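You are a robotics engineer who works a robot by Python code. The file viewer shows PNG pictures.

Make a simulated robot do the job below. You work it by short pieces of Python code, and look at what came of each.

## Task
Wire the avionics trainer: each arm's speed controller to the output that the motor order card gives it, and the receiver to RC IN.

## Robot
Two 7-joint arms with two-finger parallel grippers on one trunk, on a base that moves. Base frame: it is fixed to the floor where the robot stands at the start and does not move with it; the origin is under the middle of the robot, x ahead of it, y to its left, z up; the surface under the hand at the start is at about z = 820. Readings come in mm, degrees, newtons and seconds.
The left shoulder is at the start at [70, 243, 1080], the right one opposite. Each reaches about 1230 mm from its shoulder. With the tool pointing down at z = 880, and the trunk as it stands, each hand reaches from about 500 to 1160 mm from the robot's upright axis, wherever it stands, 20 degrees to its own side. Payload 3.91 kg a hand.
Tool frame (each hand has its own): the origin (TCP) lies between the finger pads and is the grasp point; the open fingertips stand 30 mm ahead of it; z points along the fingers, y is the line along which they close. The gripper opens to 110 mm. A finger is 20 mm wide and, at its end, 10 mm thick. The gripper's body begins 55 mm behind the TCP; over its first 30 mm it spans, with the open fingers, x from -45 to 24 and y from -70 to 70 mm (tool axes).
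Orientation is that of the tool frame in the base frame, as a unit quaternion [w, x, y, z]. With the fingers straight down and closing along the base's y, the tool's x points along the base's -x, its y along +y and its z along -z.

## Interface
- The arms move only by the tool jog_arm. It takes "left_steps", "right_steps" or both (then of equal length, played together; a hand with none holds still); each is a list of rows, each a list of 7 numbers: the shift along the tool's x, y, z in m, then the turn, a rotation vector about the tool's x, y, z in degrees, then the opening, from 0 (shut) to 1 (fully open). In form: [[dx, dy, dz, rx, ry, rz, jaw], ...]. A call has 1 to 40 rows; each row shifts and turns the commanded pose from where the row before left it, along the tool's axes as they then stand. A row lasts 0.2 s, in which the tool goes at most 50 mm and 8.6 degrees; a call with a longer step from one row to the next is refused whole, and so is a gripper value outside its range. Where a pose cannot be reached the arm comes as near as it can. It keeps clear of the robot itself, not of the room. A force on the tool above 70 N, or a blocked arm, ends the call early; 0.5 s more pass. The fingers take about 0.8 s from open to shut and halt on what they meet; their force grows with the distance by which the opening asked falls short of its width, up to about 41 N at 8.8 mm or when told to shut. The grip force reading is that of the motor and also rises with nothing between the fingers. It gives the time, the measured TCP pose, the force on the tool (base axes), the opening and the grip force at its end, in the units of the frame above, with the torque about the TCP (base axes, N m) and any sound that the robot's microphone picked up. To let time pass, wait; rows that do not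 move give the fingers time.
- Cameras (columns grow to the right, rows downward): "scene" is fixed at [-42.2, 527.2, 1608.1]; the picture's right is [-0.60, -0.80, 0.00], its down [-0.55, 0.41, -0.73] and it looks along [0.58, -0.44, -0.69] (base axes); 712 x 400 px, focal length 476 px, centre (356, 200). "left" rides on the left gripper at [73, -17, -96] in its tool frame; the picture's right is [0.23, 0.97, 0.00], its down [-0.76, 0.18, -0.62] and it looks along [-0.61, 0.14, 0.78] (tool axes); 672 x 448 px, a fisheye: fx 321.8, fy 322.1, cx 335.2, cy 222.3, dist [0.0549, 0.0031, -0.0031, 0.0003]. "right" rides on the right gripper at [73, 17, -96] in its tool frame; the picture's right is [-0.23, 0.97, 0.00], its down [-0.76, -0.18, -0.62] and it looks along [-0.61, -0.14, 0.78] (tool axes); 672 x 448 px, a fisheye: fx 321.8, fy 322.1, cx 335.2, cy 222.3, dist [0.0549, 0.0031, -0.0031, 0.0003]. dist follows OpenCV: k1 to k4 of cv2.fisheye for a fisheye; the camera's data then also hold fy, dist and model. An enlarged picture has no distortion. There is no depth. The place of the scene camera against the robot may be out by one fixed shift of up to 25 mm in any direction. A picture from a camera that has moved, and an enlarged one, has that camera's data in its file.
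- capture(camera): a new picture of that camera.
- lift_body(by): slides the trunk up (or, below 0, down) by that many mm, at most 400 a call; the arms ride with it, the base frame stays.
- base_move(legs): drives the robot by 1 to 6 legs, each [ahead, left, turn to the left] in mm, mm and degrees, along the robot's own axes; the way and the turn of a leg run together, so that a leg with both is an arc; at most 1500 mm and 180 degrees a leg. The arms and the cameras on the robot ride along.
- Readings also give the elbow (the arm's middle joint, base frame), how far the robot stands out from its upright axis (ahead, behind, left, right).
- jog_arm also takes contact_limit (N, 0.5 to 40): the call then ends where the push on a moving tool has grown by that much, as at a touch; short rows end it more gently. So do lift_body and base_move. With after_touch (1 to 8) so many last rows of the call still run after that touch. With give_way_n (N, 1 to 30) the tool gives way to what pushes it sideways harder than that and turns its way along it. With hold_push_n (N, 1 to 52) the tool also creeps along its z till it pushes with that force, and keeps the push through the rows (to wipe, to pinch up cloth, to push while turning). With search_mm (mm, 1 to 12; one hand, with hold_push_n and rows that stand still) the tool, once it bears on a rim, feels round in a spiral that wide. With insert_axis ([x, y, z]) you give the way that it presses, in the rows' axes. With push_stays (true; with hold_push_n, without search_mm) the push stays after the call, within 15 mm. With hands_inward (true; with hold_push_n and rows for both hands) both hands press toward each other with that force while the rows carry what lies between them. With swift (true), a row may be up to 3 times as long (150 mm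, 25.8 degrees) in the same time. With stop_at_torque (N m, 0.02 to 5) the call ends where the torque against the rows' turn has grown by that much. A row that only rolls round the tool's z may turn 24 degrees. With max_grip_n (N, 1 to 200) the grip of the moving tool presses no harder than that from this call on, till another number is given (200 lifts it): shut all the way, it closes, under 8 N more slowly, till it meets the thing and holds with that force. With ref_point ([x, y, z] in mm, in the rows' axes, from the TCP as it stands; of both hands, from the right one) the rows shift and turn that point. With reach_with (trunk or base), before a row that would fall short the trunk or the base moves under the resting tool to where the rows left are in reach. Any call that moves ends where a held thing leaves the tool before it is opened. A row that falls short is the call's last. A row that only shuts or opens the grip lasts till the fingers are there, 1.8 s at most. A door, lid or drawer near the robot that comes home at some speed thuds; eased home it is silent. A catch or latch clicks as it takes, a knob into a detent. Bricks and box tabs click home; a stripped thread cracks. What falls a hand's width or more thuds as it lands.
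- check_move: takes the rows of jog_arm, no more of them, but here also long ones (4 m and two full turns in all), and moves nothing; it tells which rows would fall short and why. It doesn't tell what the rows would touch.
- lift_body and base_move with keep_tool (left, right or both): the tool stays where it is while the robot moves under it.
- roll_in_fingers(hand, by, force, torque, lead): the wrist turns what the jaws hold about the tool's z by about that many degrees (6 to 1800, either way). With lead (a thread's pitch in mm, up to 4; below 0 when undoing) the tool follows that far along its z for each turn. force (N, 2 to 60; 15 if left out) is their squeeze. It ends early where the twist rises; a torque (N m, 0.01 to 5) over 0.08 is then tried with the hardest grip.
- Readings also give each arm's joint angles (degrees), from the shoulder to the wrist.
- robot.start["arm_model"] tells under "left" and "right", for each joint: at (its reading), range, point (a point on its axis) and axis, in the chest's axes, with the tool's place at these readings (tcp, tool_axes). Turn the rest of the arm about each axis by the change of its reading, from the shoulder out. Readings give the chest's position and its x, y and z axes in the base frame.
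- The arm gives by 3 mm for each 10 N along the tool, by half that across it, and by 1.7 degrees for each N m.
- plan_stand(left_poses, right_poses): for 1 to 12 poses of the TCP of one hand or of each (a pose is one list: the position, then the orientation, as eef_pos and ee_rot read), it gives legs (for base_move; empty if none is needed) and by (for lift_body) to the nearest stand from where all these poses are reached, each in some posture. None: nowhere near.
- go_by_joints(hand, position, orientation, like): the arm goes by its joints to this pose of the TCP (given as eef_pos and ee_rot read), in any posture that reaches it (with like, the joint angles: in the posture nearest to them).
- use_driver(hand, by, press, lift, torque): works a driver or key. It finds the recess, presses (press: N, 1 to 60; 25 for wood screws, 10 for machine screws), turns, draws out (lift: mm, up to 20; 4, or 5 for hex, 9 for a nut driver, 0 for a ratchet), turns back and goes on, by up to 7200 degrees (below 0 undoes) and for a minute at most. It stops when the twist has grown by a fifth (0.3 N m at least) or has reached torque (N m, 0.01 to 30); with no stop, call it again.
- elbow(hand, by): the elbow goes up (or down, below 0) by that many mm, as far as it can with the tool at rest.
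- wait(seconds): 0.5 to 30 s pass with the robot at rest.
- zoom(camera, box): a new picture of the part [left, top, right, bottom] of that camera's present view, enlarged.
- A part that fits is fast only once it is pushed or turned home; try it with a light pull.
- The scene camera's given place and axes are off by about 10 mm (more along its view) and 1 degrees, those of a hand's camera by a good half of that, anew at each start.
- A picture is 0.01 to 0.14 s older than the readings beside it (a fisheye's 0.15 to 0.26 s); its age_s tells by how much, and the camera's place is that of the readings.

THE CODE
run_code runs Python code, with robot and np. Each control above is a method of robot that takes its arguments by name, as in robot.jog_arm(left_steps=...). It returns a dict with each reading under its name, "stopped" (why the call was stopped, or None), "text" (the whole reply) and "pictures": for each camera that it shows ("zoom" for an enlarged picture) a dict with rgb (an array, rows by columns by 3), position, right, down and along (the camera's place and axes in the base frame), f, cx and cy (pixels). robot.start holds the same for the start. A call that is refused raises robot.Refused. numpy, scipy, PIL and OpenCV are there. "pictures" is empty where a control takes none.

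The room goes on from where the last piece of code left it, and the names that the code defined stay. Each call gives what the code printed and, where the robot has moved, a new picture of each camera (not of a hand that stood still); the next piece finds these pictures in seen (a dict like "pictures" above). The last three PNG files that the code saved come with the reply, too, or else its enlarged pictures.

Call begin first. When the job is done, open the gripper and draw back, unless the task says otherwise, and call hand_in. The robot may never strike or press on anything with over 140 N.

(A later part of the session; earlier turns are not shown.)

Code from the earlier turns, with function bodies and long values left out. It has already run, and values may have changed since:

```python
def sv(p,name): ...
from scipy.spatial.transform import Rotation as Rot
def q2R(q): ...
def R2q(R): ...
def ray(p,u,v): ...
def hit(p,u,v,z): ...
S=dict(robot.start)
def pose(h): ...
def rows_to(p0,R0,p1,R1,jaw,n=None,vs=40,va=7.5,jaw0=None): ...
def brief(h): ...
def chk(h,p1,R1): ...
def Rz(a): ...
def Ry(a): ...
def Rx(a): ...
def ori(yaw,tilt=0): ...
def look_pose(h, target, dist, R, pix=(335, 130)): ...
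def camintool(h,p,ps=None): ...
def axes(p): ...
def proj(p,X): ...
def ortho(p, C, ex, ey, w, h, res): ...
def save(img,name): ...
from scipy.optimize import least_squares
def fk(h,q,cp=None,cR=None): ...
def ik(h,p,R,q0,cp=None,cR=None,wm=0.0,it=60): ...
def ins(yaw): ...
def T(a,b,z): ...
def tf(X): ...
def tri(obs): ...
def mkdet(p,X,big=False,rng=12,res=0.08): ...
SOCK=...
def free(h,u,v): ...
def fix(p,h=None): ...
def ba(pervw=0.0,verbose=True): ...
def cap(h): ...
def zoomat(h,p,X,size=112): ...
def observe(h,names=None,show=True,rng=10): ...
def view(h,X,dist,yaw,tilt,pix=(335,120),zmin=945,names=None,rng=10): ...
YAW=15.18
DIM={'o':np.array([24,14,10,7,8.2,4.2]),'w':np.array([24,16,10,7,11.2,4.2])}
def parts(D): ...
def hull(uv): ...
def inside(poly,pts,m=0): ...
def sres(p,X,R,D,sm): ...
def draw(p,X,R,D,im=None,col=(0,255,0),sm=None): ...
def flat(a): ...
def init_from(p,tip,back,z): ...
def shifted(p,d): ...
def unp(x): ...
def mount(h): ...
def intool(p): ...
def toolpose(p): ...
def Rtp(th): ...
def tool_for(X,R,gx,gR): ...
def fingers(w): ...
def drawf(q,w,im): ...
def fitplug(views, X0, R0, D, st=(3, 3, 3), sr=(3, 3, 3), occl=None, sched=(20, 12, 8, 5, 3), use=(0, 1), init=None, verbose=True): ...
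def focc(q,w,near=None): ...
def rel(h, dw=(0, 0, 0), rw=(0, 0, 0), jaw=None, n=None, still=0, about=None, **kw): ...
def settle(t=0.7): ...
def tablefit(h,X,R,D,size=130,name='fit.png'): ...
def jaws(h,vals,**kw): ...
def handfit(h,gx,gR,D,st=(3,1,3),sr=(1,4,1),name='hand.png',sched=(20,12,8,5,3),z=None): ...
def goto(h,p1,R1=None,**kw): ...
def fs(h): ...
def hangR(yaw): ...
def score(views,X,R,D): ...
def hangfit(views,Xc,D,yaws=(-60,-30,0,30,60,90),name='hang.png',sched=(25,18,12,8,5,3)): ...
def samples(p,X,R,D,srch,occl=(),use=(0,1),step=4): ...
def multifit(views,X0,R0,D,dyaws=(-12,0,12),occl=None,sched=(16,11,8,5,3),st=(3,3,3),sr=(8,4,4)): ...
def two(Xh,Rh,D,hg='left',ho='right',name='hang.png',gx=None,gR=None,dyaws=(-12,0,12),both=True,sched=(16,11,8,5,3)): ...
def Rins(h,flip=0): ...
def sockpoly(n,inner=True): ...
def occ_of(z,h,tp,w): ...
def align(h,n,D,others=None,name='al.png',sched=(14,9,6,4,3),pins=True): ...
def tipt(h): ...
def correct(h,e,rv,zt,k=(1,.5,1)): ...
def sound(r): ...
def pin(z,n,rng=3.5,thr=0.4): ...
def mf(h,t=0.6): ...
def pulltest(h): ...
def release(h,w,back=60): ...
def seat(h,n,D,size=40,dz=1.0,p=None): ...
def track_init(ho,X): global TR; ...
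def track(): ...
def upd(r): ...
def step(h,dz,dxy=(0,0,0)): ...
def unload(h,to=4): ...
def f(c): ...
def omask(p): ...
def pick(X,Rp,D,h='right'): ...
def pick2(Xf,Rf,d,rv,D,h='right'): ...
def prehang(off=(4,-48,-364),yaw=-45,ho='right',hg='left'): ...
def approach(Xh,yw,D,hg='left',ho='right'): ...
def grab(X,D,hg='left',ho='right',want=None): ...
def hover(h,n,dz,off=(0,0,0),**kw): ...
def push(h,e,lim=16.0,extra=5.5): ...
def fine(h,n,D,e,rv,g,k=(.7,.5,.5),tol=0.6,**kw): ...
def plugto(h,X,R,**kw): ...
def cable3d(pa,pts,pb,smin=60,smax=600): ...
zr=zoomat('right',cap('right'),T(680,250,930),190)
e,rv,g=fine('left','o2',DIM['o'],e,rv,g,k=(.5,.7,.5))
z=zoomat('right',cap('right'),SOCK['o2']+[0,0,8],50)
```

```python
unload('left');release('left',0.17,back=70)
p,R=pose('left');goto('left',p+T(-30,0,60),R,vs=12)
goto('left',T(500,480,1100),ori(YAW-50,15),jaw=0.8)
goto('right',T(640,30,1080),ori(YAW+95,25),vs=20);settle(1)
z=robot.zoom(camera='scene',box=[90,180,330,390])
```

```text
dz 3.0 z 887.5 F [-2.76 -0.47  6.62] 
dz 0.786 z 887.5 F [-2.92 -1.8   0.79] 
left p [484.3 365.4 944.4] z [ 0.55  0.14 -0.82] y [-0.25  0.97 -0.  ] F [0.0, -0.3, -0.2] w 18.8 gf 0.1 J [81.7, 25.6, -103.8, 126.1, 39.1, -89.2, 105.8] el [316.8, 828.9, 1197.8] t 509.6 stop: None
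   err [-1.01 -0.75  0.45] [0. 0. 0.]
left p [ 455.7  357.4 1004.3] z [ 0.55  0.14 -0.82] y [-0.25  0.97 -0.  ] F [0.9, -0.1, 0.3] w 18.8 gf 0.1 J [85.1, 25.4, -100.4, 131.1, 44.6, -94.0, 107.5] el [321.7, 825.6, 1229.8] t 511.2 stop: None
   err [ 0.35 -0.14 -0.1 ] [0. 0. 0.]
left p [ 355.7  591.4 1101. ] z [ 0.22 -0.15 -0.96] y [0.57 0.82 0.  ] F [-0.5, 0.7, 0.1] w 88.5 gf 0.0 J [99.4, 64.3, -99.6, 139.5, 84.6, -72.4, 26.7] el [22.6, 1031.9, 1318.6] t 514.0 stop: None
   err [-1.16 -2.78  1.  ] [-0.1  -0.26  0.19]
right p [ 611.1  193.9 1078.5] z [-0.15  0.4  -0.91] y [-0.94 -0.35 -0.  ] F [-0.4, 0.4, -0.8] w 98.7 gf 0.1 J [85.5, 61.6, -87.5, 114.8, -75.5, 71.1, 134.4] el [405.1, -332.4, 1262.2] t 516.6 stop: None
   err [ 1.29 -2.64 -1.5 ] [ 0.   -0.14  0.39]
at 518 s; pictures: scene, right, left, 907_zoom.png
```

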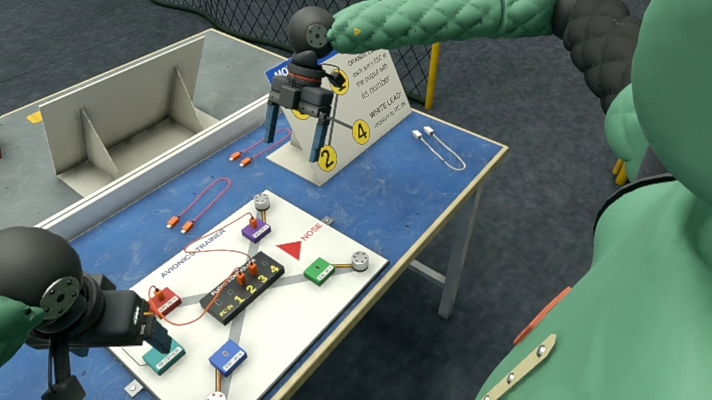

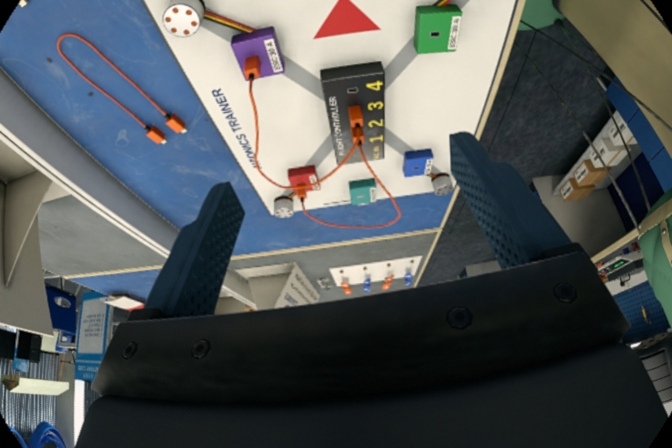

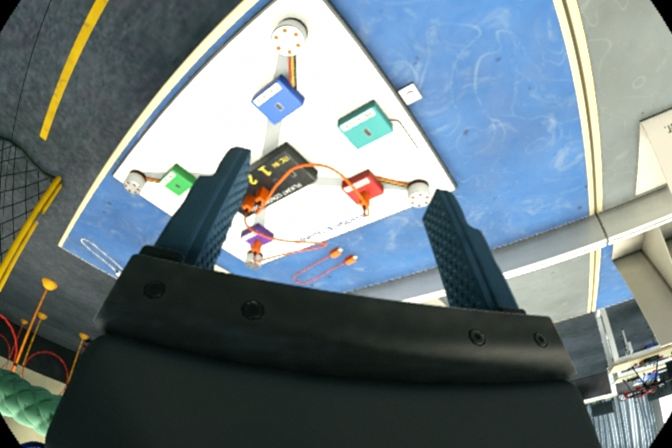

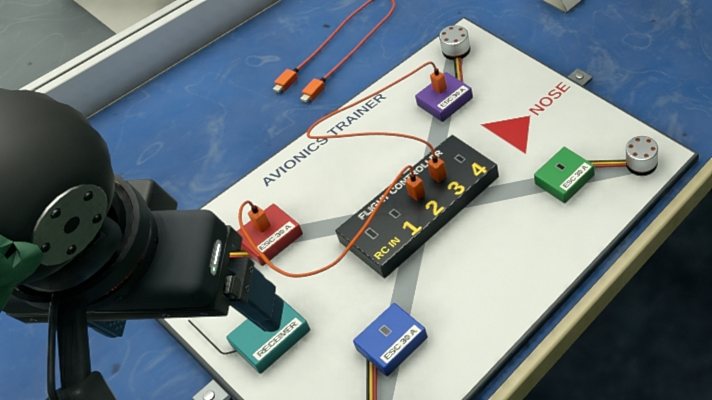

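```python
zs=zoomat('scene',cap('scene'),T(650,300,910),110);prr=fs('right')
cable3d(prr,[(362,152),(370,168),(383,187),(395,203),(400,215),(388,224),(365,227),(335,226),(312,217),(303,206)],zs,120,700)
```

```text
(362, 152) [[617.0, 201.0, 913.0], [615.0, 225.0, 894.0], [615.0, 234.0, 887.0]]
(370, 168) [[611.0, 209.0, 930.0], [608.0, 236.0, 911.0]]
(383, 187) [[605.0, 174.0, 977.0], [600.0, 220.0, 949.0], [593.0, 273.0, 917.0]]
(395, 203) [[596.0, 184.0, 990.0], [589.0, 229.0, 966.0], [582.0, 277.0, 941.0], [578.0, 301.0, 928.0]]
(400, 215) [[592.0, 192.0, 999.0], [585.0, 237.0, 978.0], [568.0, 345.0, 925.0]]
(388, 224) [[599.0, 247.0, 981.0], [585.0, 376.0, 923.0]]
(365, 227) [[624.0, 261.0, 975.0], [622.0, 347.0, 936.0], [622.0, 354.0, 933.0], [621.0, 366.0, 927.0], [621.0, 382.0, 920.0]]
(335, 226) [[658.0, 244.0, 977.0], [660.0, 277.0, 961.0], [667.0, 366.0, 919.0]]
(312, 217) [[685.0, 258.0, 954.0], [688.0, 279.0, 943.0], [699.0, 350.0, 906.0], [701.0, 360.0, 900.0]]
(303, 206) [[693.0, 247.0, 943.0], [698.0, 272.0, 929.0], [711.0, 345.0, 887.0], [714.0, 359.0, 879.0]]
at 518 s; pictures: 910_zoom.png
```

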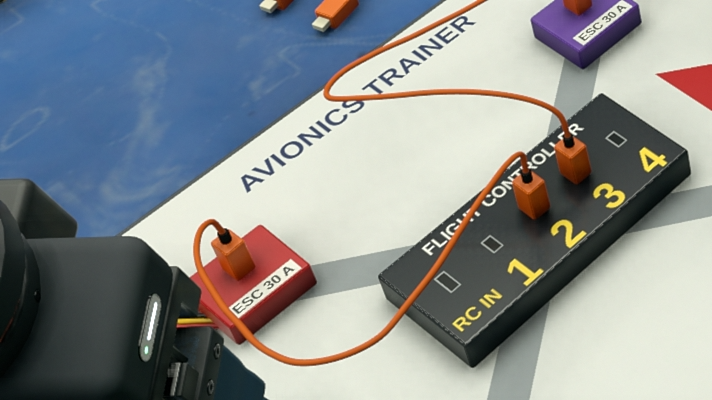

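```python
goto('left',T(480,540,1100),ori(YAW-55,15))
goto('right',T(560,-100,1080),ori(YAW+130,0),jaw=0.33)
LW=T(635,-485,825.75)
R=ori(YAW+180,-35);p=look_pose('right',LW,260,R,(340,110));print(tf(p))
goto('right',T(560,-400,1040),ori(YAW+170,-20))
goto('right',p,R);settle()
pc=cap('right');VW=zoomat('right',pc,LW,130)
```

```text
left p [ 322.1  646.4 1099.7] z [ 0.2  -0.17 -0.97] y [ 0.64  0.77 -0.  ] F [0.6, -0.1, 0.2] w 88.5 gf 0.0 J [98.7, 73.5, -98.8, 140.4, 87.8, -73.1, 12.9] el [-64.0, 1045.4, 1306.9] t 518.5 stop: None
   err [ 0.25 -0.45 -0.3 ] [-0.13  0.27  0.28]
right p [ 566.1   50.3 1077.5] z [ 0.    0.01 -1.  ] y [-0.58 -0.82 -0.01] F [0.4, 0.4, 0.2] w 36.4 gf 0.1 J [90.5, 72.3, -91.8, 125.0, -91.1, 88.3, 102.5] el [331.2, -397.0, 1283.0] t 520.3 stop: None
   err [-0.55  0.17 -2.5 ] [ 0.29 -0.21 -0.35]
[ 556.74 -483.51  954.18]
right p [ 644.  -240.4 1039.2] z [ 0.34  0.03 -0.94] y [ 0.09 -1.   -0.  ] F [0.0, 1.0, -0.2] w 36.4 gf 0.0 J [82.4, 94.9, -89.2, 113.6, -102.6, 66.0, 31.2] el [140.8, -487.6, 1278.0] t 522.5 stop: None
   err [-1.2  -0.99 -0.8 ] [ 0.02  0.06 -0.05]
right p [ 664.  -320.   955.6] z [ 0.55  0.15 -0.82] y [ 0.26 -0.96  0.  ] F [-1.1, -0.6, 0.3] w 36.4 gf 0.0 J [77.9, 98.8, -96.8, 106.3, -100.9, 36.6, 11.9] el [101.5, -497.5, 1276.0] t 524.2 stop: None
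   err [0.08 0.86 1.42] [-0.   -0.01  0.13]
at 525 s; pictures: scene, right, left, 921_zoom.png
```

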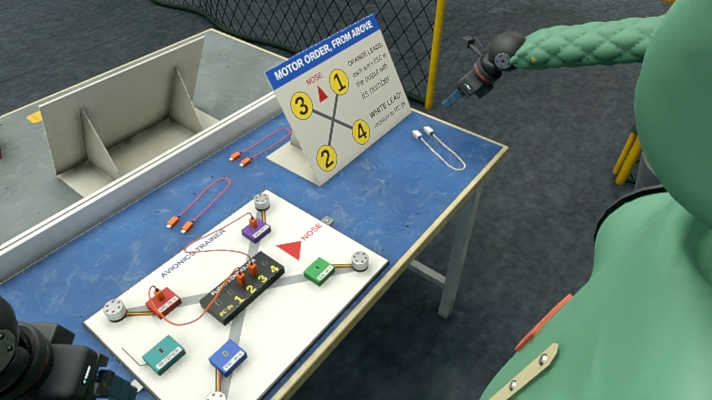

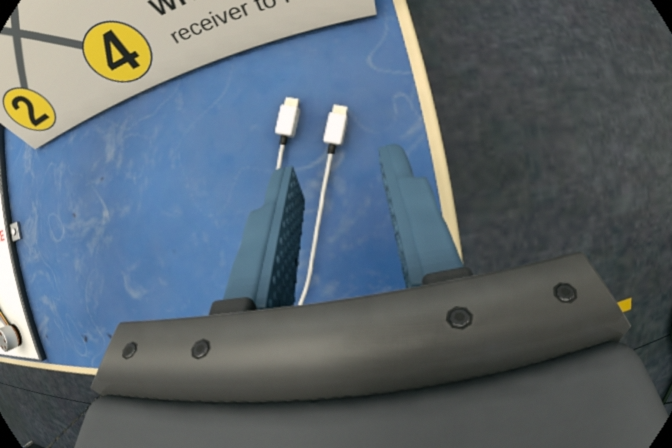

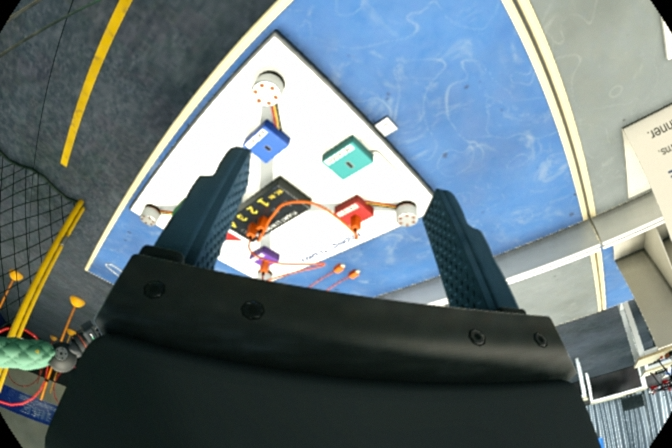

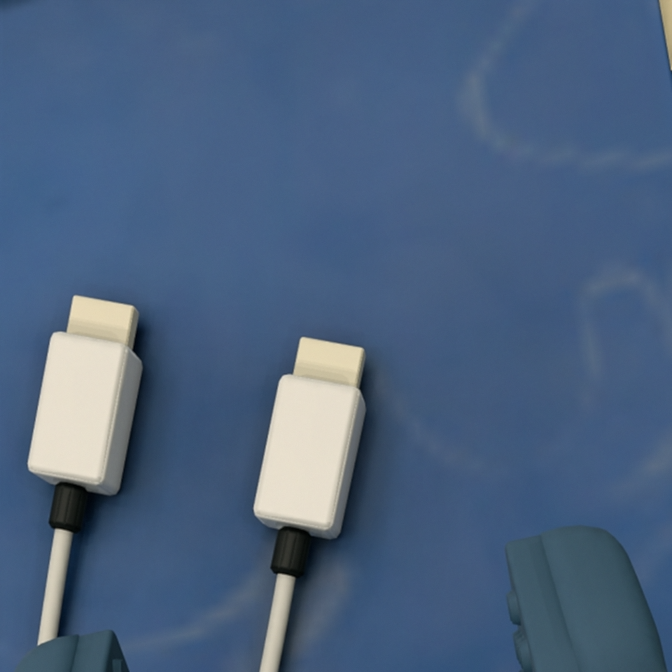

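```python
DIM['w']=np.array([24,14,11.5,7,11,4.])
W=[]
for tip,back in [((104,301),(64,530)),((332,343),(287,575))]:
    X0,a0=init_from(VW,tip,back,827);X0[2]=825.75
    X,R_,sm=fitplug([VW],X0,Rz(a0),DIM['w'],st=(4,4,1),sr=(.5,.5,5));W.append((X,R_,sm[0]));print(tf(X),np.degrees(np.arctan2(R_[1,0],R_[0,0]))-YAW)
def f(x): return np.r_[np.concatenate([sres(VW,X+R_@np.r_[x[6+2*i:8+2*i],0],R_,x[:6],sm) for i,(X,R_,sm) in enumerate(W)]),(x[:6]-DIM['w'])*1]
s=least_squares(f,np.r_[DIM['w'],0,0,0,0],loss='soft_l1');print(s.x)
im=None
for X,R_,sm in W: im=draw(VW,X,R_,DIM['w'],im)
save(im,'fit.png')
```

```text
fit dx [ 0.38  0.46 -1.24  0.3  -0.04 -0.74] sd [0.15 0.21 0.63 0.43 0.49 0.27] n [104] med 0.15
[ 647.97 -445.44  824.51] -23.09247018129195
fit dx [ 0.33  0.22 -0.91  0.06 -0.03 -0.64] sd [0.15 0.11 0.62 0.4  0.49 0.23] n [108] med 0.07
[ 632.21 -482.25  824.84] -23.055310558010937
[23.9  13.96 11.47  7.01 10.93  4.05 -0.03  0.   -0.04  0.  ]
at 525 s; pictures: fit.png
```

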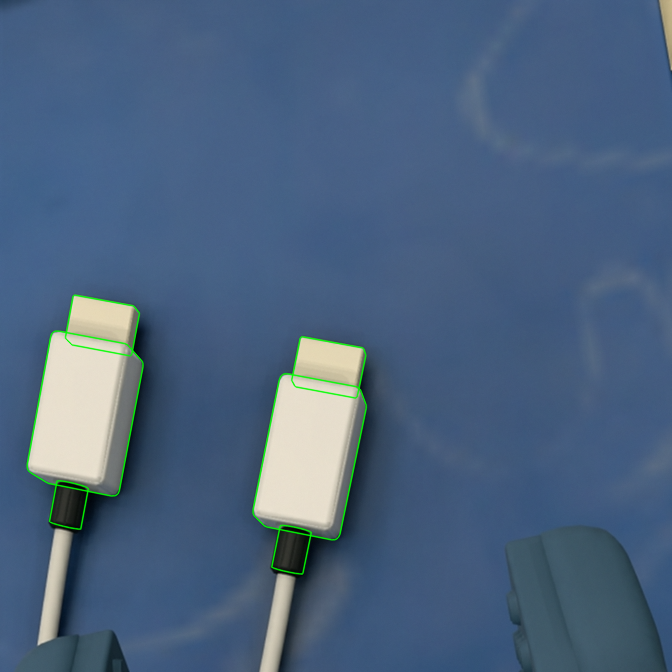

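```python
X,R_,_=W[0];X=X.copy();X[2]=825.75
R_=Rz(np.degrees(np.arctan2(R_[1,0],R_[0,0])))
st=pick(X,R_,DIM['w']);brief('right')
```

```text
right p [ 710.4 -253.9  886.6] z [ 0.81 -0.12 -0.57] y [-0.14 -0.99  0.  ] F [-0.5, 0.3, -1.3] w 33.5 gf 0.1 J [-50.3, 130.0, -14.2, 108.9, -16.3, -43.2, -17.2] el [393.8, -297.3, 1471.8] t 532.9 stop: None
   err [0.59 1.85 0.1 ] [-0.17  0.08 -0.2 ]
fit dx [-0.41 -1.53 -0.15 -0.04  0.05  0.05] sd [0.19 0.08 0.79 0.44 0.5  0.16] n [118] med 0.07
plug [ 647.   -446.68  825.6 ] move needed [ -0.92  -0.66 -38.06] [ 0.09 -0.21  0.04]
fit dx [-0.94  0.77 -0.39 -0.23  0.04 -0.  ] sd [0.09 0.03 0.22 0.26 0.44 0.11] n [183] med 0.06
plug [ 646.43 -445.61  825.21] move needed [ -2.38   0.95 -10.38] [-0.12 -0.06  0.05]
right p [ 709.4 -256.1  858.3] z [ 0.81 -0.12 -0.57] y [-0.14 -0.99  0.  ] F [-0.2, 0.0, -0.1] w 33.5 gf 0.0 J [-54.4, 128.7, -11.5, 107.1, -17.0, -44.1, -17.4] el [401.8, -301.2, 1445.6] t 536.0 stop: None
at 536 s; pictures: scene, right, fit.png
```

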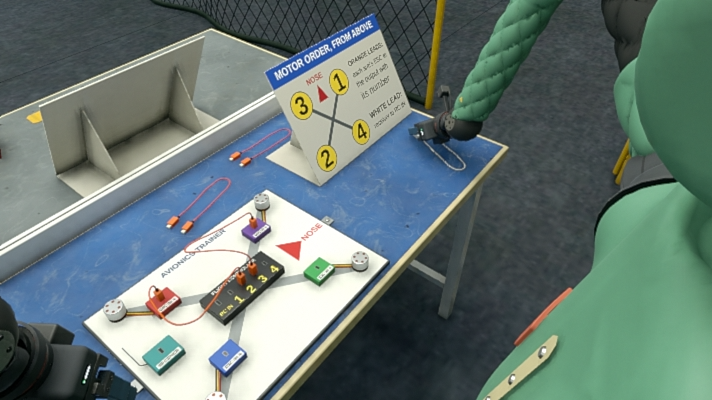

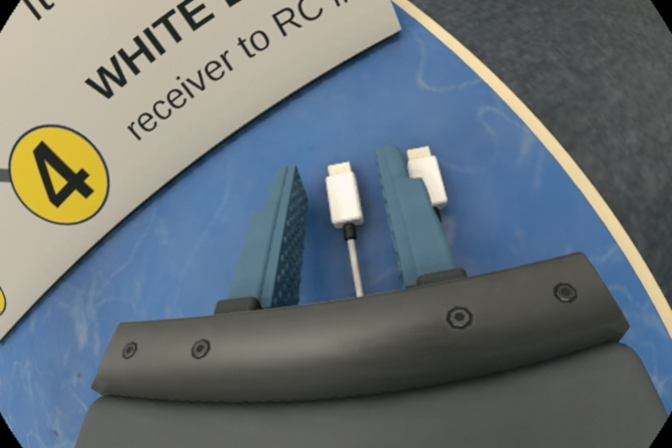

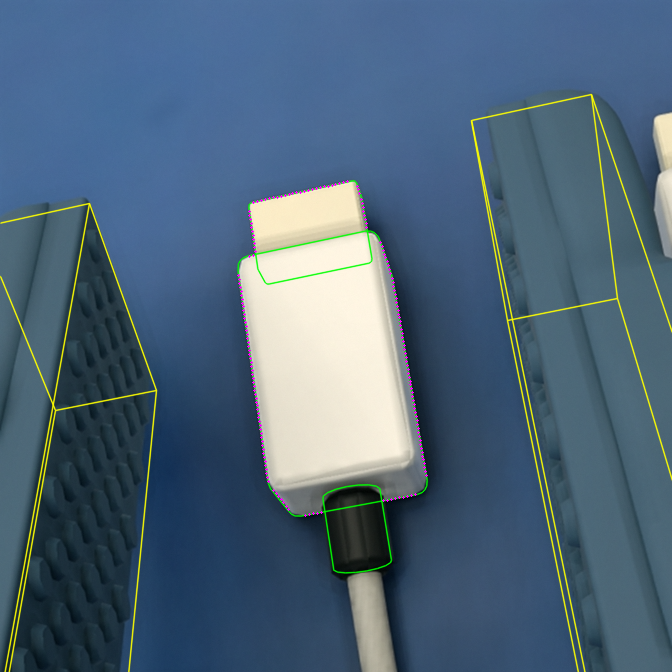

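```python
pick2(*st,DIM['w'])
goto('right',T(610,-440,1000),ori(YAW+165,-30),vs=15,va=3)
settle(1)
```

```text
None
fit dx [ 0.26  1.85  0.29  0.   -0.05  0.05] sd [0.1  0.03 0.2  0.25 0.41 0.1 ] n [193] med 0.07
plug [ 647.39 -444.    825.49] move needed [ 0.2  -0.66  0.15] [-0.19 -0.1   0.04]
right p [ 707.4 -254.4  845.8] z [ 0.81 -0.11 -0.57] y [-0.14 -0.99 -0.  ] F [0.1, 0.3, 0.3] w 12.7 gf 37.0 J [-55.9, 127.9, -10.2, 106.7, -17.5, -44.9, -17.4] el [400.7, -303.3, 1433.5] t 541.2 stop: None
right p [ 706.4 -254.4  870.2] z [ 0.81 -0.11 -0.57] y [-0.14 -0.99 -0.  ] F [-0.3, -0.9, -0.7] w 12.7 gf 37.6 J [-51.7, 128.9, -13.1, 108.6, -17.0, -44.0, -17.4] el [393.7, -304.3, 1455.9] t 543.0 stop: None
fit dx [ 0.37 -0.52 -0.15 -0.41  0.01  0.31] sd [0.16 0.06 0.32 0.55 0.82 0.18] n [86] med 0.27
in tool [ 1.74  0.52 38.91] a [ 0.573 -0.005  0.819] theta 35.0
right p [ 704.2 -267.1 1000.9] z [ 0.5  -0.   -0.87] y [ 0.01 -1.    0.  ] F [-0.2, 0.2, 0.0] w 12.7 gf 37.1 J [-32.8, 139.1, -25.0, 107.7, -16.4, -2.6, -17.3] el [337.7, -253.4, 1597.0] t 545.2 stop: None
   err [ 0.27 -2.18  0.9 ] [-0.2  -0.02  0.12]
at 546 s; pictures: scene, right, fit.png, hand.png
```

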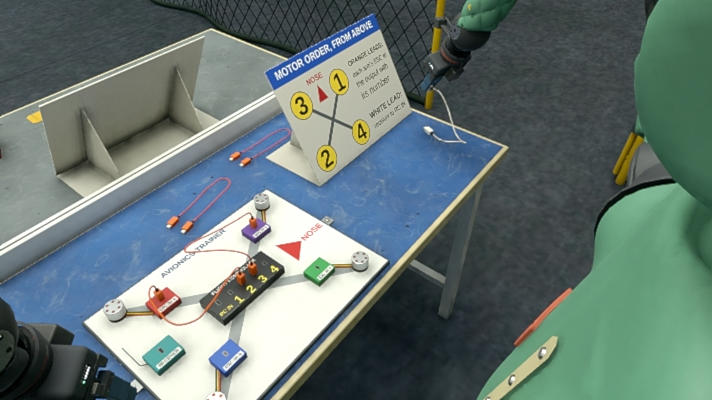

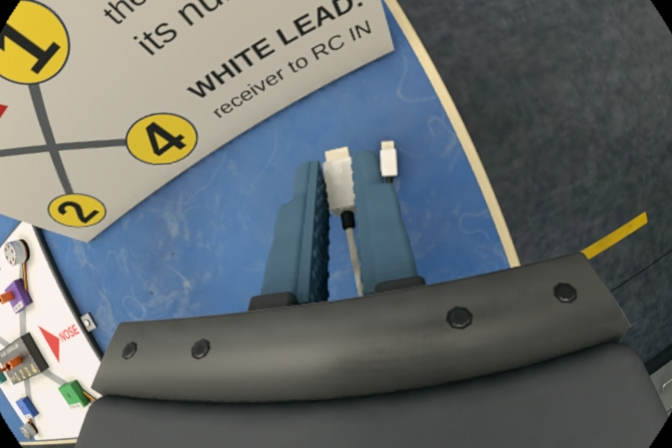

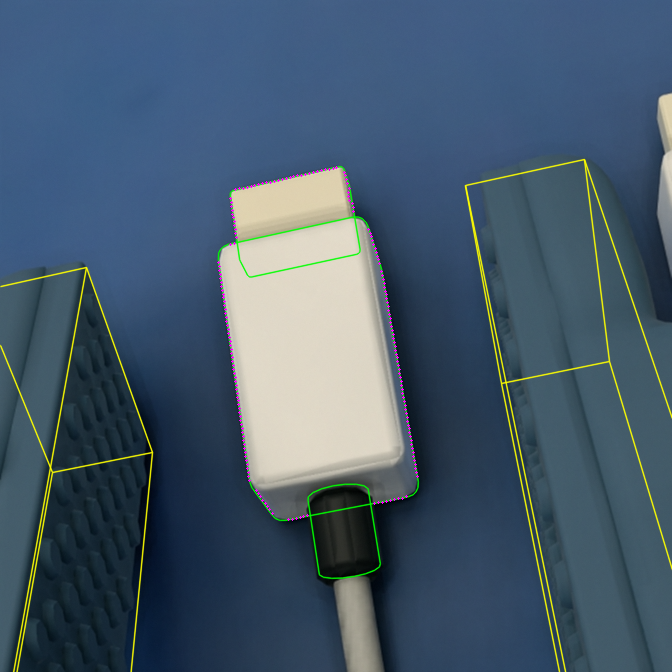

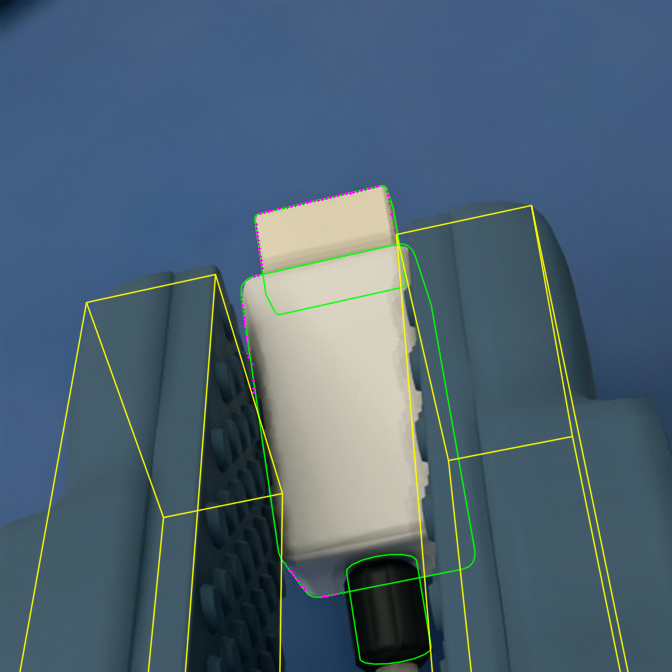

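```python
goto('right',T(600,-450,1060),ori(YAW+175,-8),vs=12,va=3)
r=upd(robot.elbow(hand='right',by=-300));print(r['text'][:300]);brief('right')
```

```text
right p [ 695.2 -274.6 1062. ] z [ 0.13  0.02 -0.99] y [ 0.18 -0.98  0.  ] F [0.8, -0.1, -0.1] w 12.7 gf 37.5 J [-29.2, 141.2, -23.5, 100.0, -25.3, 31.4, -16.6] el [321.3, -242.8, 1622.7] t 548.3 stop: None
   err [-1.7   2.59  2.  ] [-0.04  0.17  0.05]
time_s: 551.4
left_eef_pos: [321.1, 644.4, 1099.0]
left_ee_rot: [0.12, 0.335, 0.934, -0.043]
left_wrist_force: [-0.2, -0.2, -0.1]
left_wrist_torque: [0.01, 0.03, -0.01]
left_gripper_width: 88.5
left_finger_force: 0.1
left_joint angles: [101.5, 73.4, -101.4, 140.3, 88.4, -72.6, 12.8]
left_elbow: [-62
right p [ 696.3 -273.9 1062.3] z [ 0.13  0.02 -0.99] y [ 0.18 -0.98 -0.  ] F [-0.8, 0.7, 0.1] w 12.7 gf 37.4 J [-29.1, 94.8, 22.9, 99.9, -89.4, 75.2, 16.9] el [204.6, -466.5, 1314.4] t 551.4 stop: None
at 551 s; pictures: scene, right
```

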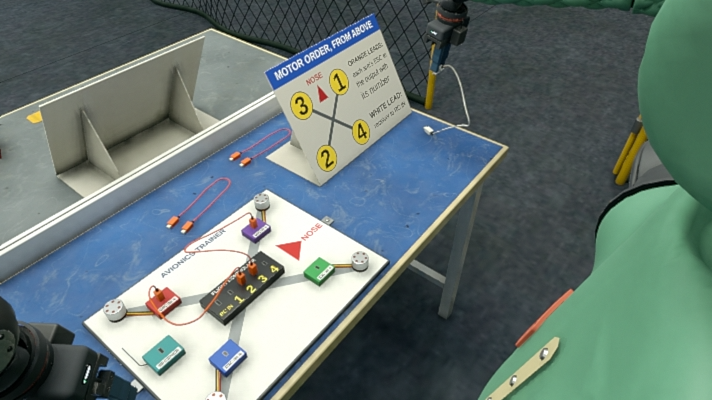

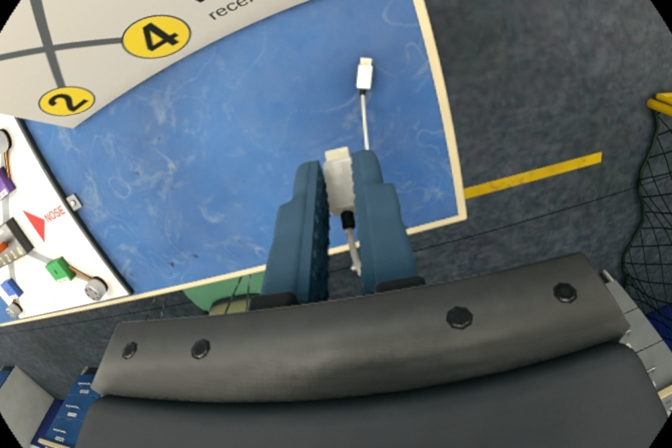

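```python
goto('right',T(630,-470,1140),ori(YAW+180,-10),vs=10,va=3)
goto('right',T(640,-470,1250),ori(YAW+190,-10),vs=8,va=3)
goto('right',T(610,-400,1345),ori(YAW+230,-10),vs=10,va=3)
print(chk('right',T(620,-100,1345),ori(YAW-90,-10)),chk('right',T(660,330,1345),ori(YAW-90,-10)))
```

```text
right p [ 730.5 -289.4 1139.9] z [ 0.17  0.05 -0.98] y [ 0.27 -0.96  0.  ] F [-0.3, -0.1, 0.2] w 12.7 gf 37.4 J [-27.6, 98.1, 26.5, 94.7, -84.4, 77.6, 7.8] el [216.5, -457.2, 1344.7] t 554.4 stop: None
   err [-0.59 -0.77 -0.1 ] [-0.08 -0.09  0.39]
right p [ 741.6 -288.2 1249.2] z [ 0.16  0.08 -0.98] y [ 0.42 -0.91 -0.  ] F [0.0, 0.2, -0.7] w 12.7 gf 37.2 J [-24.4, 102.6, 30.3, 89.9, -77.6, 84.8, -3.8] el [227.0, -447.6, 1387.9] t 557.6 stop: None
   err [ 0.86 -2.18 -0.8 ] [ 0.29 -0.04 -0.46]
right p [ 693.2 -224.8 1345.4] z [ 0.07  0.16 -0.98] y [ 0.91 -0.42 -0.  ] F [-1.1, -0.1, -0.2] w 12.7 gf 37.0 J [-21.4, 104.2, 36.8, 93.5, -69.3, 95.5, -37.3] el [222.7, -443.1, 1411.2] t 560.8 stop: None
   err [-0.26  1.51  0.4 ] [0.06 0.1  0.17]
every row is in reach right hand would fall short: row 8 (row 8: joint 1, 2 at its end (1 is at the shoulder); short by 76.0 mm and 4.0 degrees; another posture of the arm reaches the last pose; with reach_with the robot looks for a place from which the rows are in reach)
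at 561 s; pictures: scene, right
```

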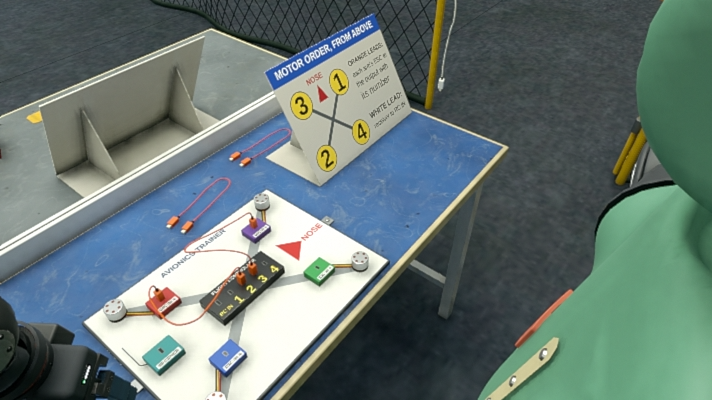

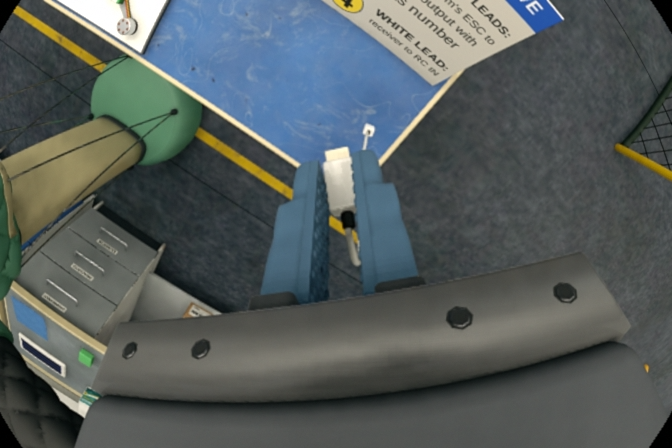

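```python
q0=np.array(S['right_joint angles']);p,R=pose('right');pf,Rf,_,_=fk('right',q0)
for pt in [p, T(600,-350,1345), T(590,-300,1345)]:
    q,err,mg,el=ik('right',pt+(pf-p),Rf,np.array([90,86,-62,100,-70,105,-30.]))
    path=[fk('right',q0+(q-q0)*s) for s in np.linspace(0,1,11)]
    dev=[np.linalg.norm(a[0]-pf) for a in path];ang=[np.degrees(np.linalg.norm(Rot.from_matrix(a[1]@Rf.T).as_rotvec())) for a in path]
    print(np.round(q),err,np.round(el),np.round(dev),np.round(ang));print([np.round(tf(a[0])).tolist() for a in path[::2]])
```

```text
[ 91.  80. -62.  93. -82. 110. -33.] 2.255381558869431e-12 [ 268. -441. 1297.] [  0.  45.  80. 104. 117. 118. 110.  93.  67.  36.   0.] [ 0.  3.  6.  8.  9. 10.  9.  8.  6.  3.  0.]
[[599.0, -400.0, 1351.0], [548.0, -461.0, 1345.0], [526.0, -486.0, 1322.0], [536.0, -477.0, 1304.0], [567.0, -444.0, 1311.0], [599.0, -400.0, 1351.0]]
[ 91.  79. -62.  99. -80. 109. -27.] 1.1039147719331699e-08 [ 269. -441. 1297.] [  0.  41.  72.  93. 103. 102.  92.  75.  53.  39.  50.] [ 0.  3.  6.  8.  9. 10.  9.  8.  6.  3.  0.]
[[599.0, -400.0, 1351.0], [548.0, -451.0, 1344.0], [526.0, -465.0, 1320.0], [535.0, -447.0, 1304.0], [562.0, -404.0, 1312.0], [589.0, -351.0, 1350.0]]
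[ 91.  79. -62. 104. -78. 108. -21.] 2.0088583114528817e-12 [ 274. -438. 1298.] [  0.  38.  67.  85.  92.  91.  82.  71.  67.  77. 101.] [ 0.  3.  6.  8. 10. 10. 10.  9.  6.  4.  0.]
[[599.0, -400.0, 1351.0], [547.0, -441.0, 1342.0], [526.0, -446.0, 1318.0], [534.0, -416.0, 1303.0], [558.0, -363.0, 1313.0], [579.0, -301.0, 1350.0]]
at 561 s; pictures: none, as the robot has not moved
```

```python
r=upd(robot.go_by_joints(hand='right',position=T(590,-300,1345).tolist(),orientation=list(map(float,R2q(R))),like=[91,79,-62,104,-78,108,-21]));brief('right')
settle(3)
print(chk('right',T(660,330,1350),ori(YAW-90,-10)))
```

```text
Traceback (most recent call last):
  File "code91", line 2, in <module>
    r=upd(robot.go_by_joints(hand='right',position=T(590,-300,1345).tolist(),orientation=list(map(float,R2q(R))),like=[91,79,-62,104,-78,108,-21]));brief('right')
          ~~~~~~~~~~~~~~~~~~^^^^^^^^^^^^^^^^^^^^^^^^^^^^^^^^^^^^^^^^^^^^^^^^^^^^^^^^^^^^^^^^^^^^^^^^^^^^^^^^^^^^^^^^^^^^^^^^^^^^^^^^^^^^^^^^^^^^^^
Refused: it found no way there; nothing moved
at 563 s; pictures: scene
```

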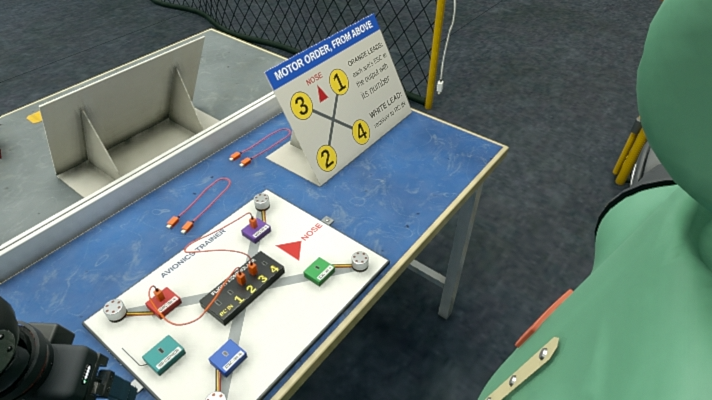

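```python
r=upd(robot.elbow(hand='right',by=-110));brief('right')
q0=np.array(S['right_joint angles']);p,R=pose('right');pf,Rf,_,_=fk('right',q0)
for pt in [p, T(600,-350,1345)]:
    q,err,mg,el=ik('right',pt+(pf-p),Rf,np.array([90,86,-62,100,-70,105,-30.]))
    path=[fk('right',q0+(q-q0)*s) for s in np.linspace(0,1,11)]
    print(np.round(q),err,np.round(el),[np.round(tf(a[0])).tolist() for a in path[::2]])
print(chk('right',T(660,330,1350),ori(YAW-90,-10)))
```

```text
right p [ 693.2 -225.7 1345.1] z [ 0.07  0.16 -0.98] y [ 0.91 -0.42 -0.  ] F [0.0, 0.5, -0.2] w 12.7 gf 37.0 J [-58.7, 99.5, 82.5, 93.5, -77.0, 104.6, -34.5] el [250.1, -442.8, 1339.4] t 565.2 stop: None
[ 91.  80. -62.  93. -82. 110. -33.] 2.4895383543508502e-12 [ 270. -443. 1296.] [[599.0, -402.0, 1351.0], [552.0, -458.0, 1360.0], [524.0, -489.0, 1339.0], [532.0, -484.0, 1314.0], [566.0, -448.0, 1314.0], [599.0, -402.0, 1351.0]]
[ 91.  79. -62.  99. -80. 109. -27.] 1.1615225550171483e-08 [ 271. -442. 1296.] [[599.0, -402.0, 1351.0], [551.0, -448.0, 1359.0], [524.0, -469.0, 1339.0], [531.0, -454.0, 1315.0], [561.0, -408.0, 1316.0], [589.0, -352.0, 1351.0]]
right hand would fall short: row 8 (row 8: joint 1, 2 at its end (1 is at the shoulder); short by 78.0 mm and 4.0 degrees; another posture of the arm reaches the last pose; with reach_with the robot looks for a place from which the rows are in reach)
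at 565 s; pictures: scene
```

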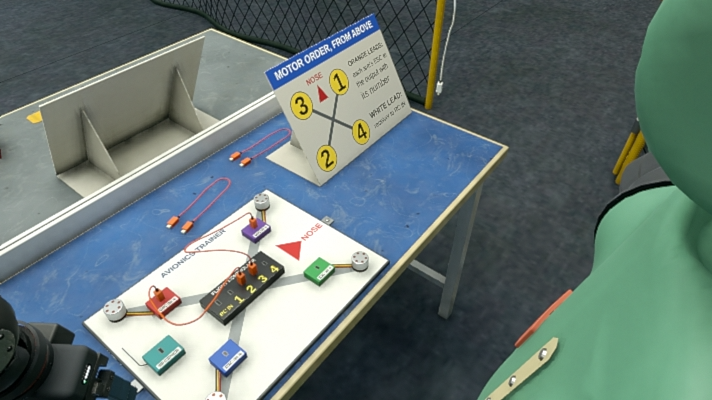

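```python
goto('right',T(525,-400,1345),R,vs=10)
def jpath(like,pts):
    q0=np.array(S['right_joint angles']);p,R=pose('right');pf,Rf,_,_=fk('right',q0)
    for pt in pts:
        q,err,mg,el=ik('right',pt+(pf-p),Rf,np.array(like,float))
        path=[fk('right',q0+(q-q0)*s) for s in np.linspace(0,1,11)]
        print(np.round(q),err,np.round(el),[np.round(tf(a[0])).tolist() for a in path[::2]])
    return q
q=jpath([90,88,-62,100,-70,105,-30.],[pose('right')[0]])
```

```text
right p [ 610.3 -249.5 1344.8] z [ 0.07  0.16 -0.98] y [ 0.91 -0.42 -0.  ] F [0.7, -0.4, 0.6] w 12.7 gf 37.1 J [-52.7, 91.1, 80.1, 103.1, -76.6, 107.9, -32.4] el [185.7, -474.8, 1311.3] t 569.7 stop: None
   err [-1.12 -0.93 -0.2 ] [0. 0. 0.]
[ 90.  89. -62. 103. -77. 109. -32.] 1.422950721308448e-09 [ 189. -477. 1301.] [[515.0, -402.0, 1349.0], [509.0, -408.0, 1349.0], [507.0, -411.0, 1347.0], [508.0, -410.0, 1345.0], [511.0, -406.0, 1345.0], [515.0, -402.0, 1349.0]]
at 570 s; pictures: scene, right
```

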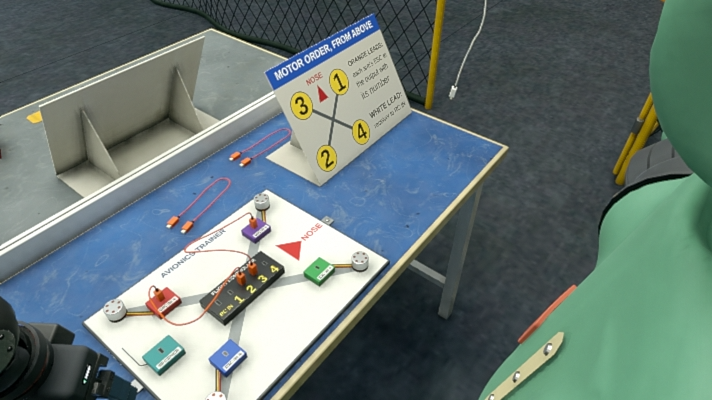

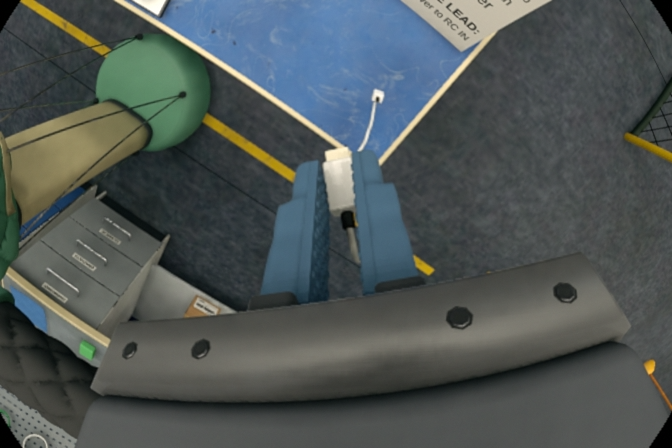

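```python
p,R=pose('right')
try:
    r=upd(robot.go_by_joints(hand='right',position=(p+T(10,10,0)).tolist(),orientation=list(map(float,R2q(R))),like=list(map(float,q))));brief('right')
except robot.Refused as ex: print('refused',ex)
settle(2)
print(chk('right',T(660,330,1350),ori(YAW-90,-10)))
```

```text
right p [ 617.  -237.1 1345.3] z [ 0.07  0.16 -0.99] y [ 0.91 -0.42 -0.  ] F [0.3, 0.2, -0.9] w 12.7 gf 36.9 J [-66.2, 92.9, 95.2, 102.3, -76.4, 109.3, -31.2] el [203.3, -468.9, 1299.3] t 581.4 stop: None
right hand would fall short: row 8 (row 8: joint 2 at its end (1 is at the shoulder); short by 78.0 mm and 4.0 degrees; another posture of the arm reaches the last pose; with reach_with the robot looks for a place from which the rows are in reach)
at 583 s; pictures: scene, right
```

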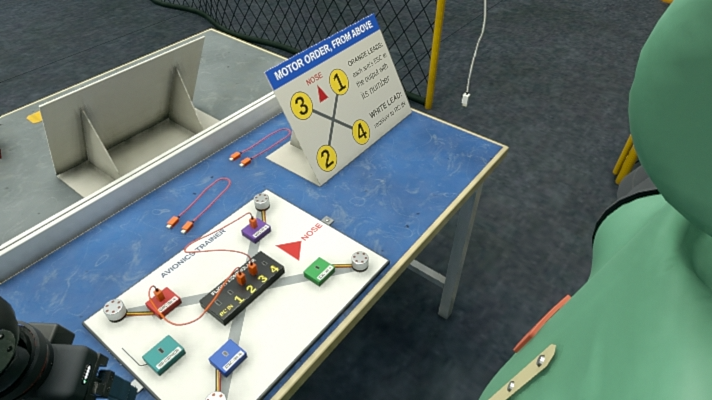

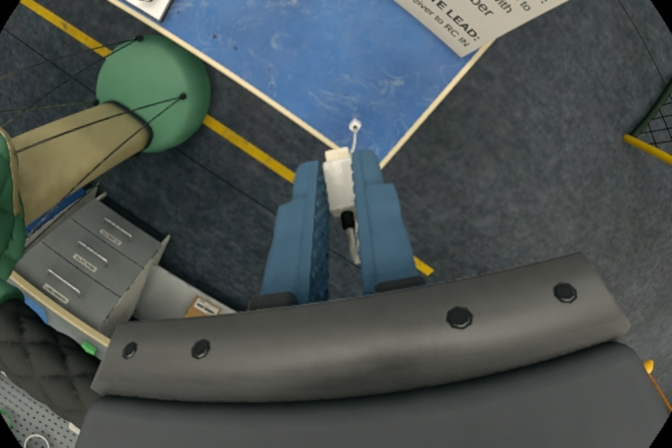

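```python
p,R=pose('right')
goto('right',T(450,-420,1340),R,vs=8)
r=upd(robot.elbow(hand='right',by=-70));brief('right')
print(chk('right',T(660,330,1350),ori(YAW-90,-10)))
```

```text
right p [ 543.9 -288.8 1340.7] z [ 0.07  0.16 -0.99] y [ 0.91 -0.42 -0.  ] F [0.2, 0.0, -0.8] w 12.7 gf 37.3 J [-54.4, 84.4, 87.3, 107.6, -76.3, 113.9, -33.3] el [135.5, -488.7, 1260.9] t 587.2 stop: None
   err [-0.38 -1.29  0.7 ] [0. 0. 0.]
right p [ 544.1 -287.4 1339. ] z [ 0.07  0.16 -0.99] y [ 0.91 -0.42 -0.  ] F [-0.1, -0.7, -1.6] w 12.7 gf 37.1 J [-49.4, 84.4, 82.7, 107.6, -76.6, 114.4, -33.2] el [141.3, -489.4, 1259.0] t 588.5 stop: None
right hand would fall short: row 8 (row 8: joint 1, 2 at its end (1 is at the shoulder); short by 75.0 mm and 3.0 degrees; another posture of the arm reaches the last pose; with reach_with the robot looks for a place from which the rows are in reach)
at 589 s; pictures: scene, right
```

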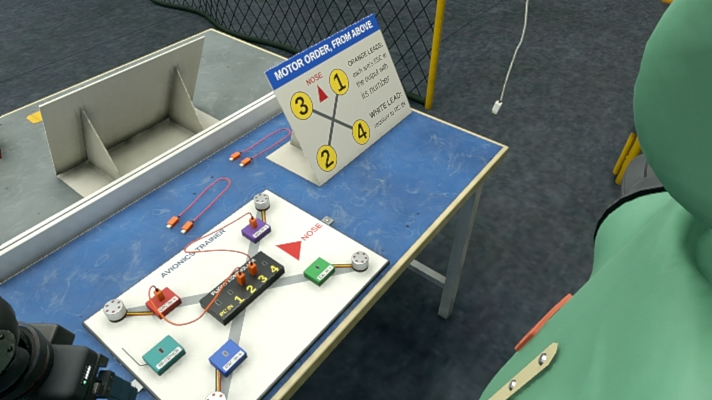

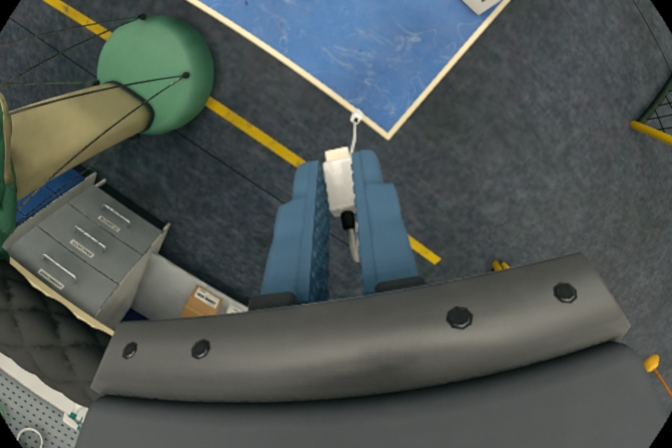

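```python
goto('right',T(490,-400,1300),ori(YAW+225,-35),vs=8,va=3)
r=upd(robot.elbow(hand='right',by=-120));brief('right')
print(chk('right',T(660,330,1350),ori(YAW-90,-10)))
```

```text
right p [ 577.9 -258.7 1300.7] z [ 0.29  0.5  -0.82] y [ 0.87 -0.5  -0.  ] F [0.9, 0.3, -0.3] w 12.7 gf 37.5 J [-44.1, 78.1, 72.9, 109.1, -69.1, 89.7, -31.4] el [103.0, -493.5, 1216.5] t 593.0 stop: None
   err [ 0.26 -0.96  0.7 ] [ 0.17 -0.01  0.02]
right p [ 578.1 -258.4 1301. ] z [ 0.29  0.5  -0.82] y [ 0.87 -0.5   0.  ] F [0.5, -0.2, 0.2] w 12.7 gf 36.9 J [4.3, 68.3, 39.5, 109.1, -79.7, 106.9, -26.6] el [181.6, -447.6, 1100.7] t 595.9 stop: None
right hand would fall short: row 8 (row 8: joint 2 at its end (1 is at the shoulder); short by 69.0 mm and 5.0 degrees; another posture of the arm reaches the last pose; with reach_with the robot looks for a place from which the rows are in reach)
at 596 s; pictures: scene, right
```

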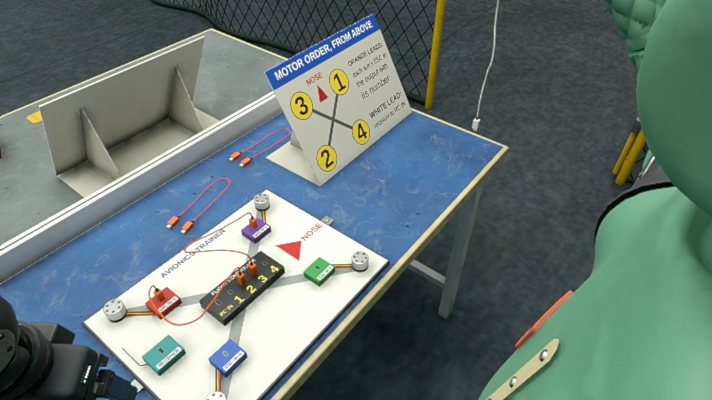

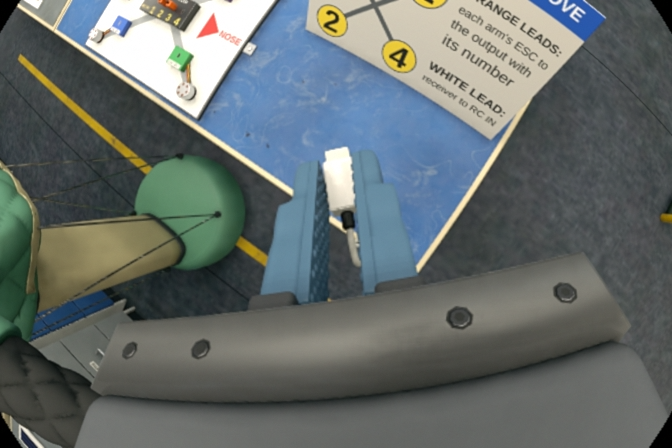

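```python
goto('right',T(570,-250,1320),ori(YAW+240,-35),vs=12,va=3)
goto('right',T(600,-100,1340),ori(YAW+255,-35),vs=12,va=3)
print(chk('right',T(660,330,1350),ori(YAW-90,-10)))
```

```text
right p [ 616.5  -90.7 1319.7] z [ 0.15  0.56 -0.82] y [ 0.97 -0.26 -0.  ] F [1.0, 0.6, -0.4] w 12.7 gf 37.4 J [2.2, 98.0, 14.9, 111.2, -55.2, 74.3, -37.1] el [176.2, -471.0, 1363.7] t 599.7 stop: None
   err [ 0.93  1.32 -0.3 ] [ 0.17  0.22 -0.28]
right p [ 603.1   61.1 1340.8] z [-0.    0.57 -0.82] y [ 1.  0. -0.] F [0.5, -0.1, -0.3] w 12.7 gf 37.4 J [-17.4, 115.9, 27.8, 113.5, -38.3, 62.7, -49.4] el [233.0, -397.7, 1505.0] t 603.4 stop: None
   err [-2.15  0.5   0.8 ] [0.05 0.08 0.1 ]
right hand would fall short: row 5 (row 5: joint 1, 2 at its end (1 is at the shoulder); short by 64.0 mm and 4.0 degrees; another posture of the arm reaches the last pose; with reach_with the robot looks for a place from which the rows are in reach)
at 603 s; pictures: scene, right
```

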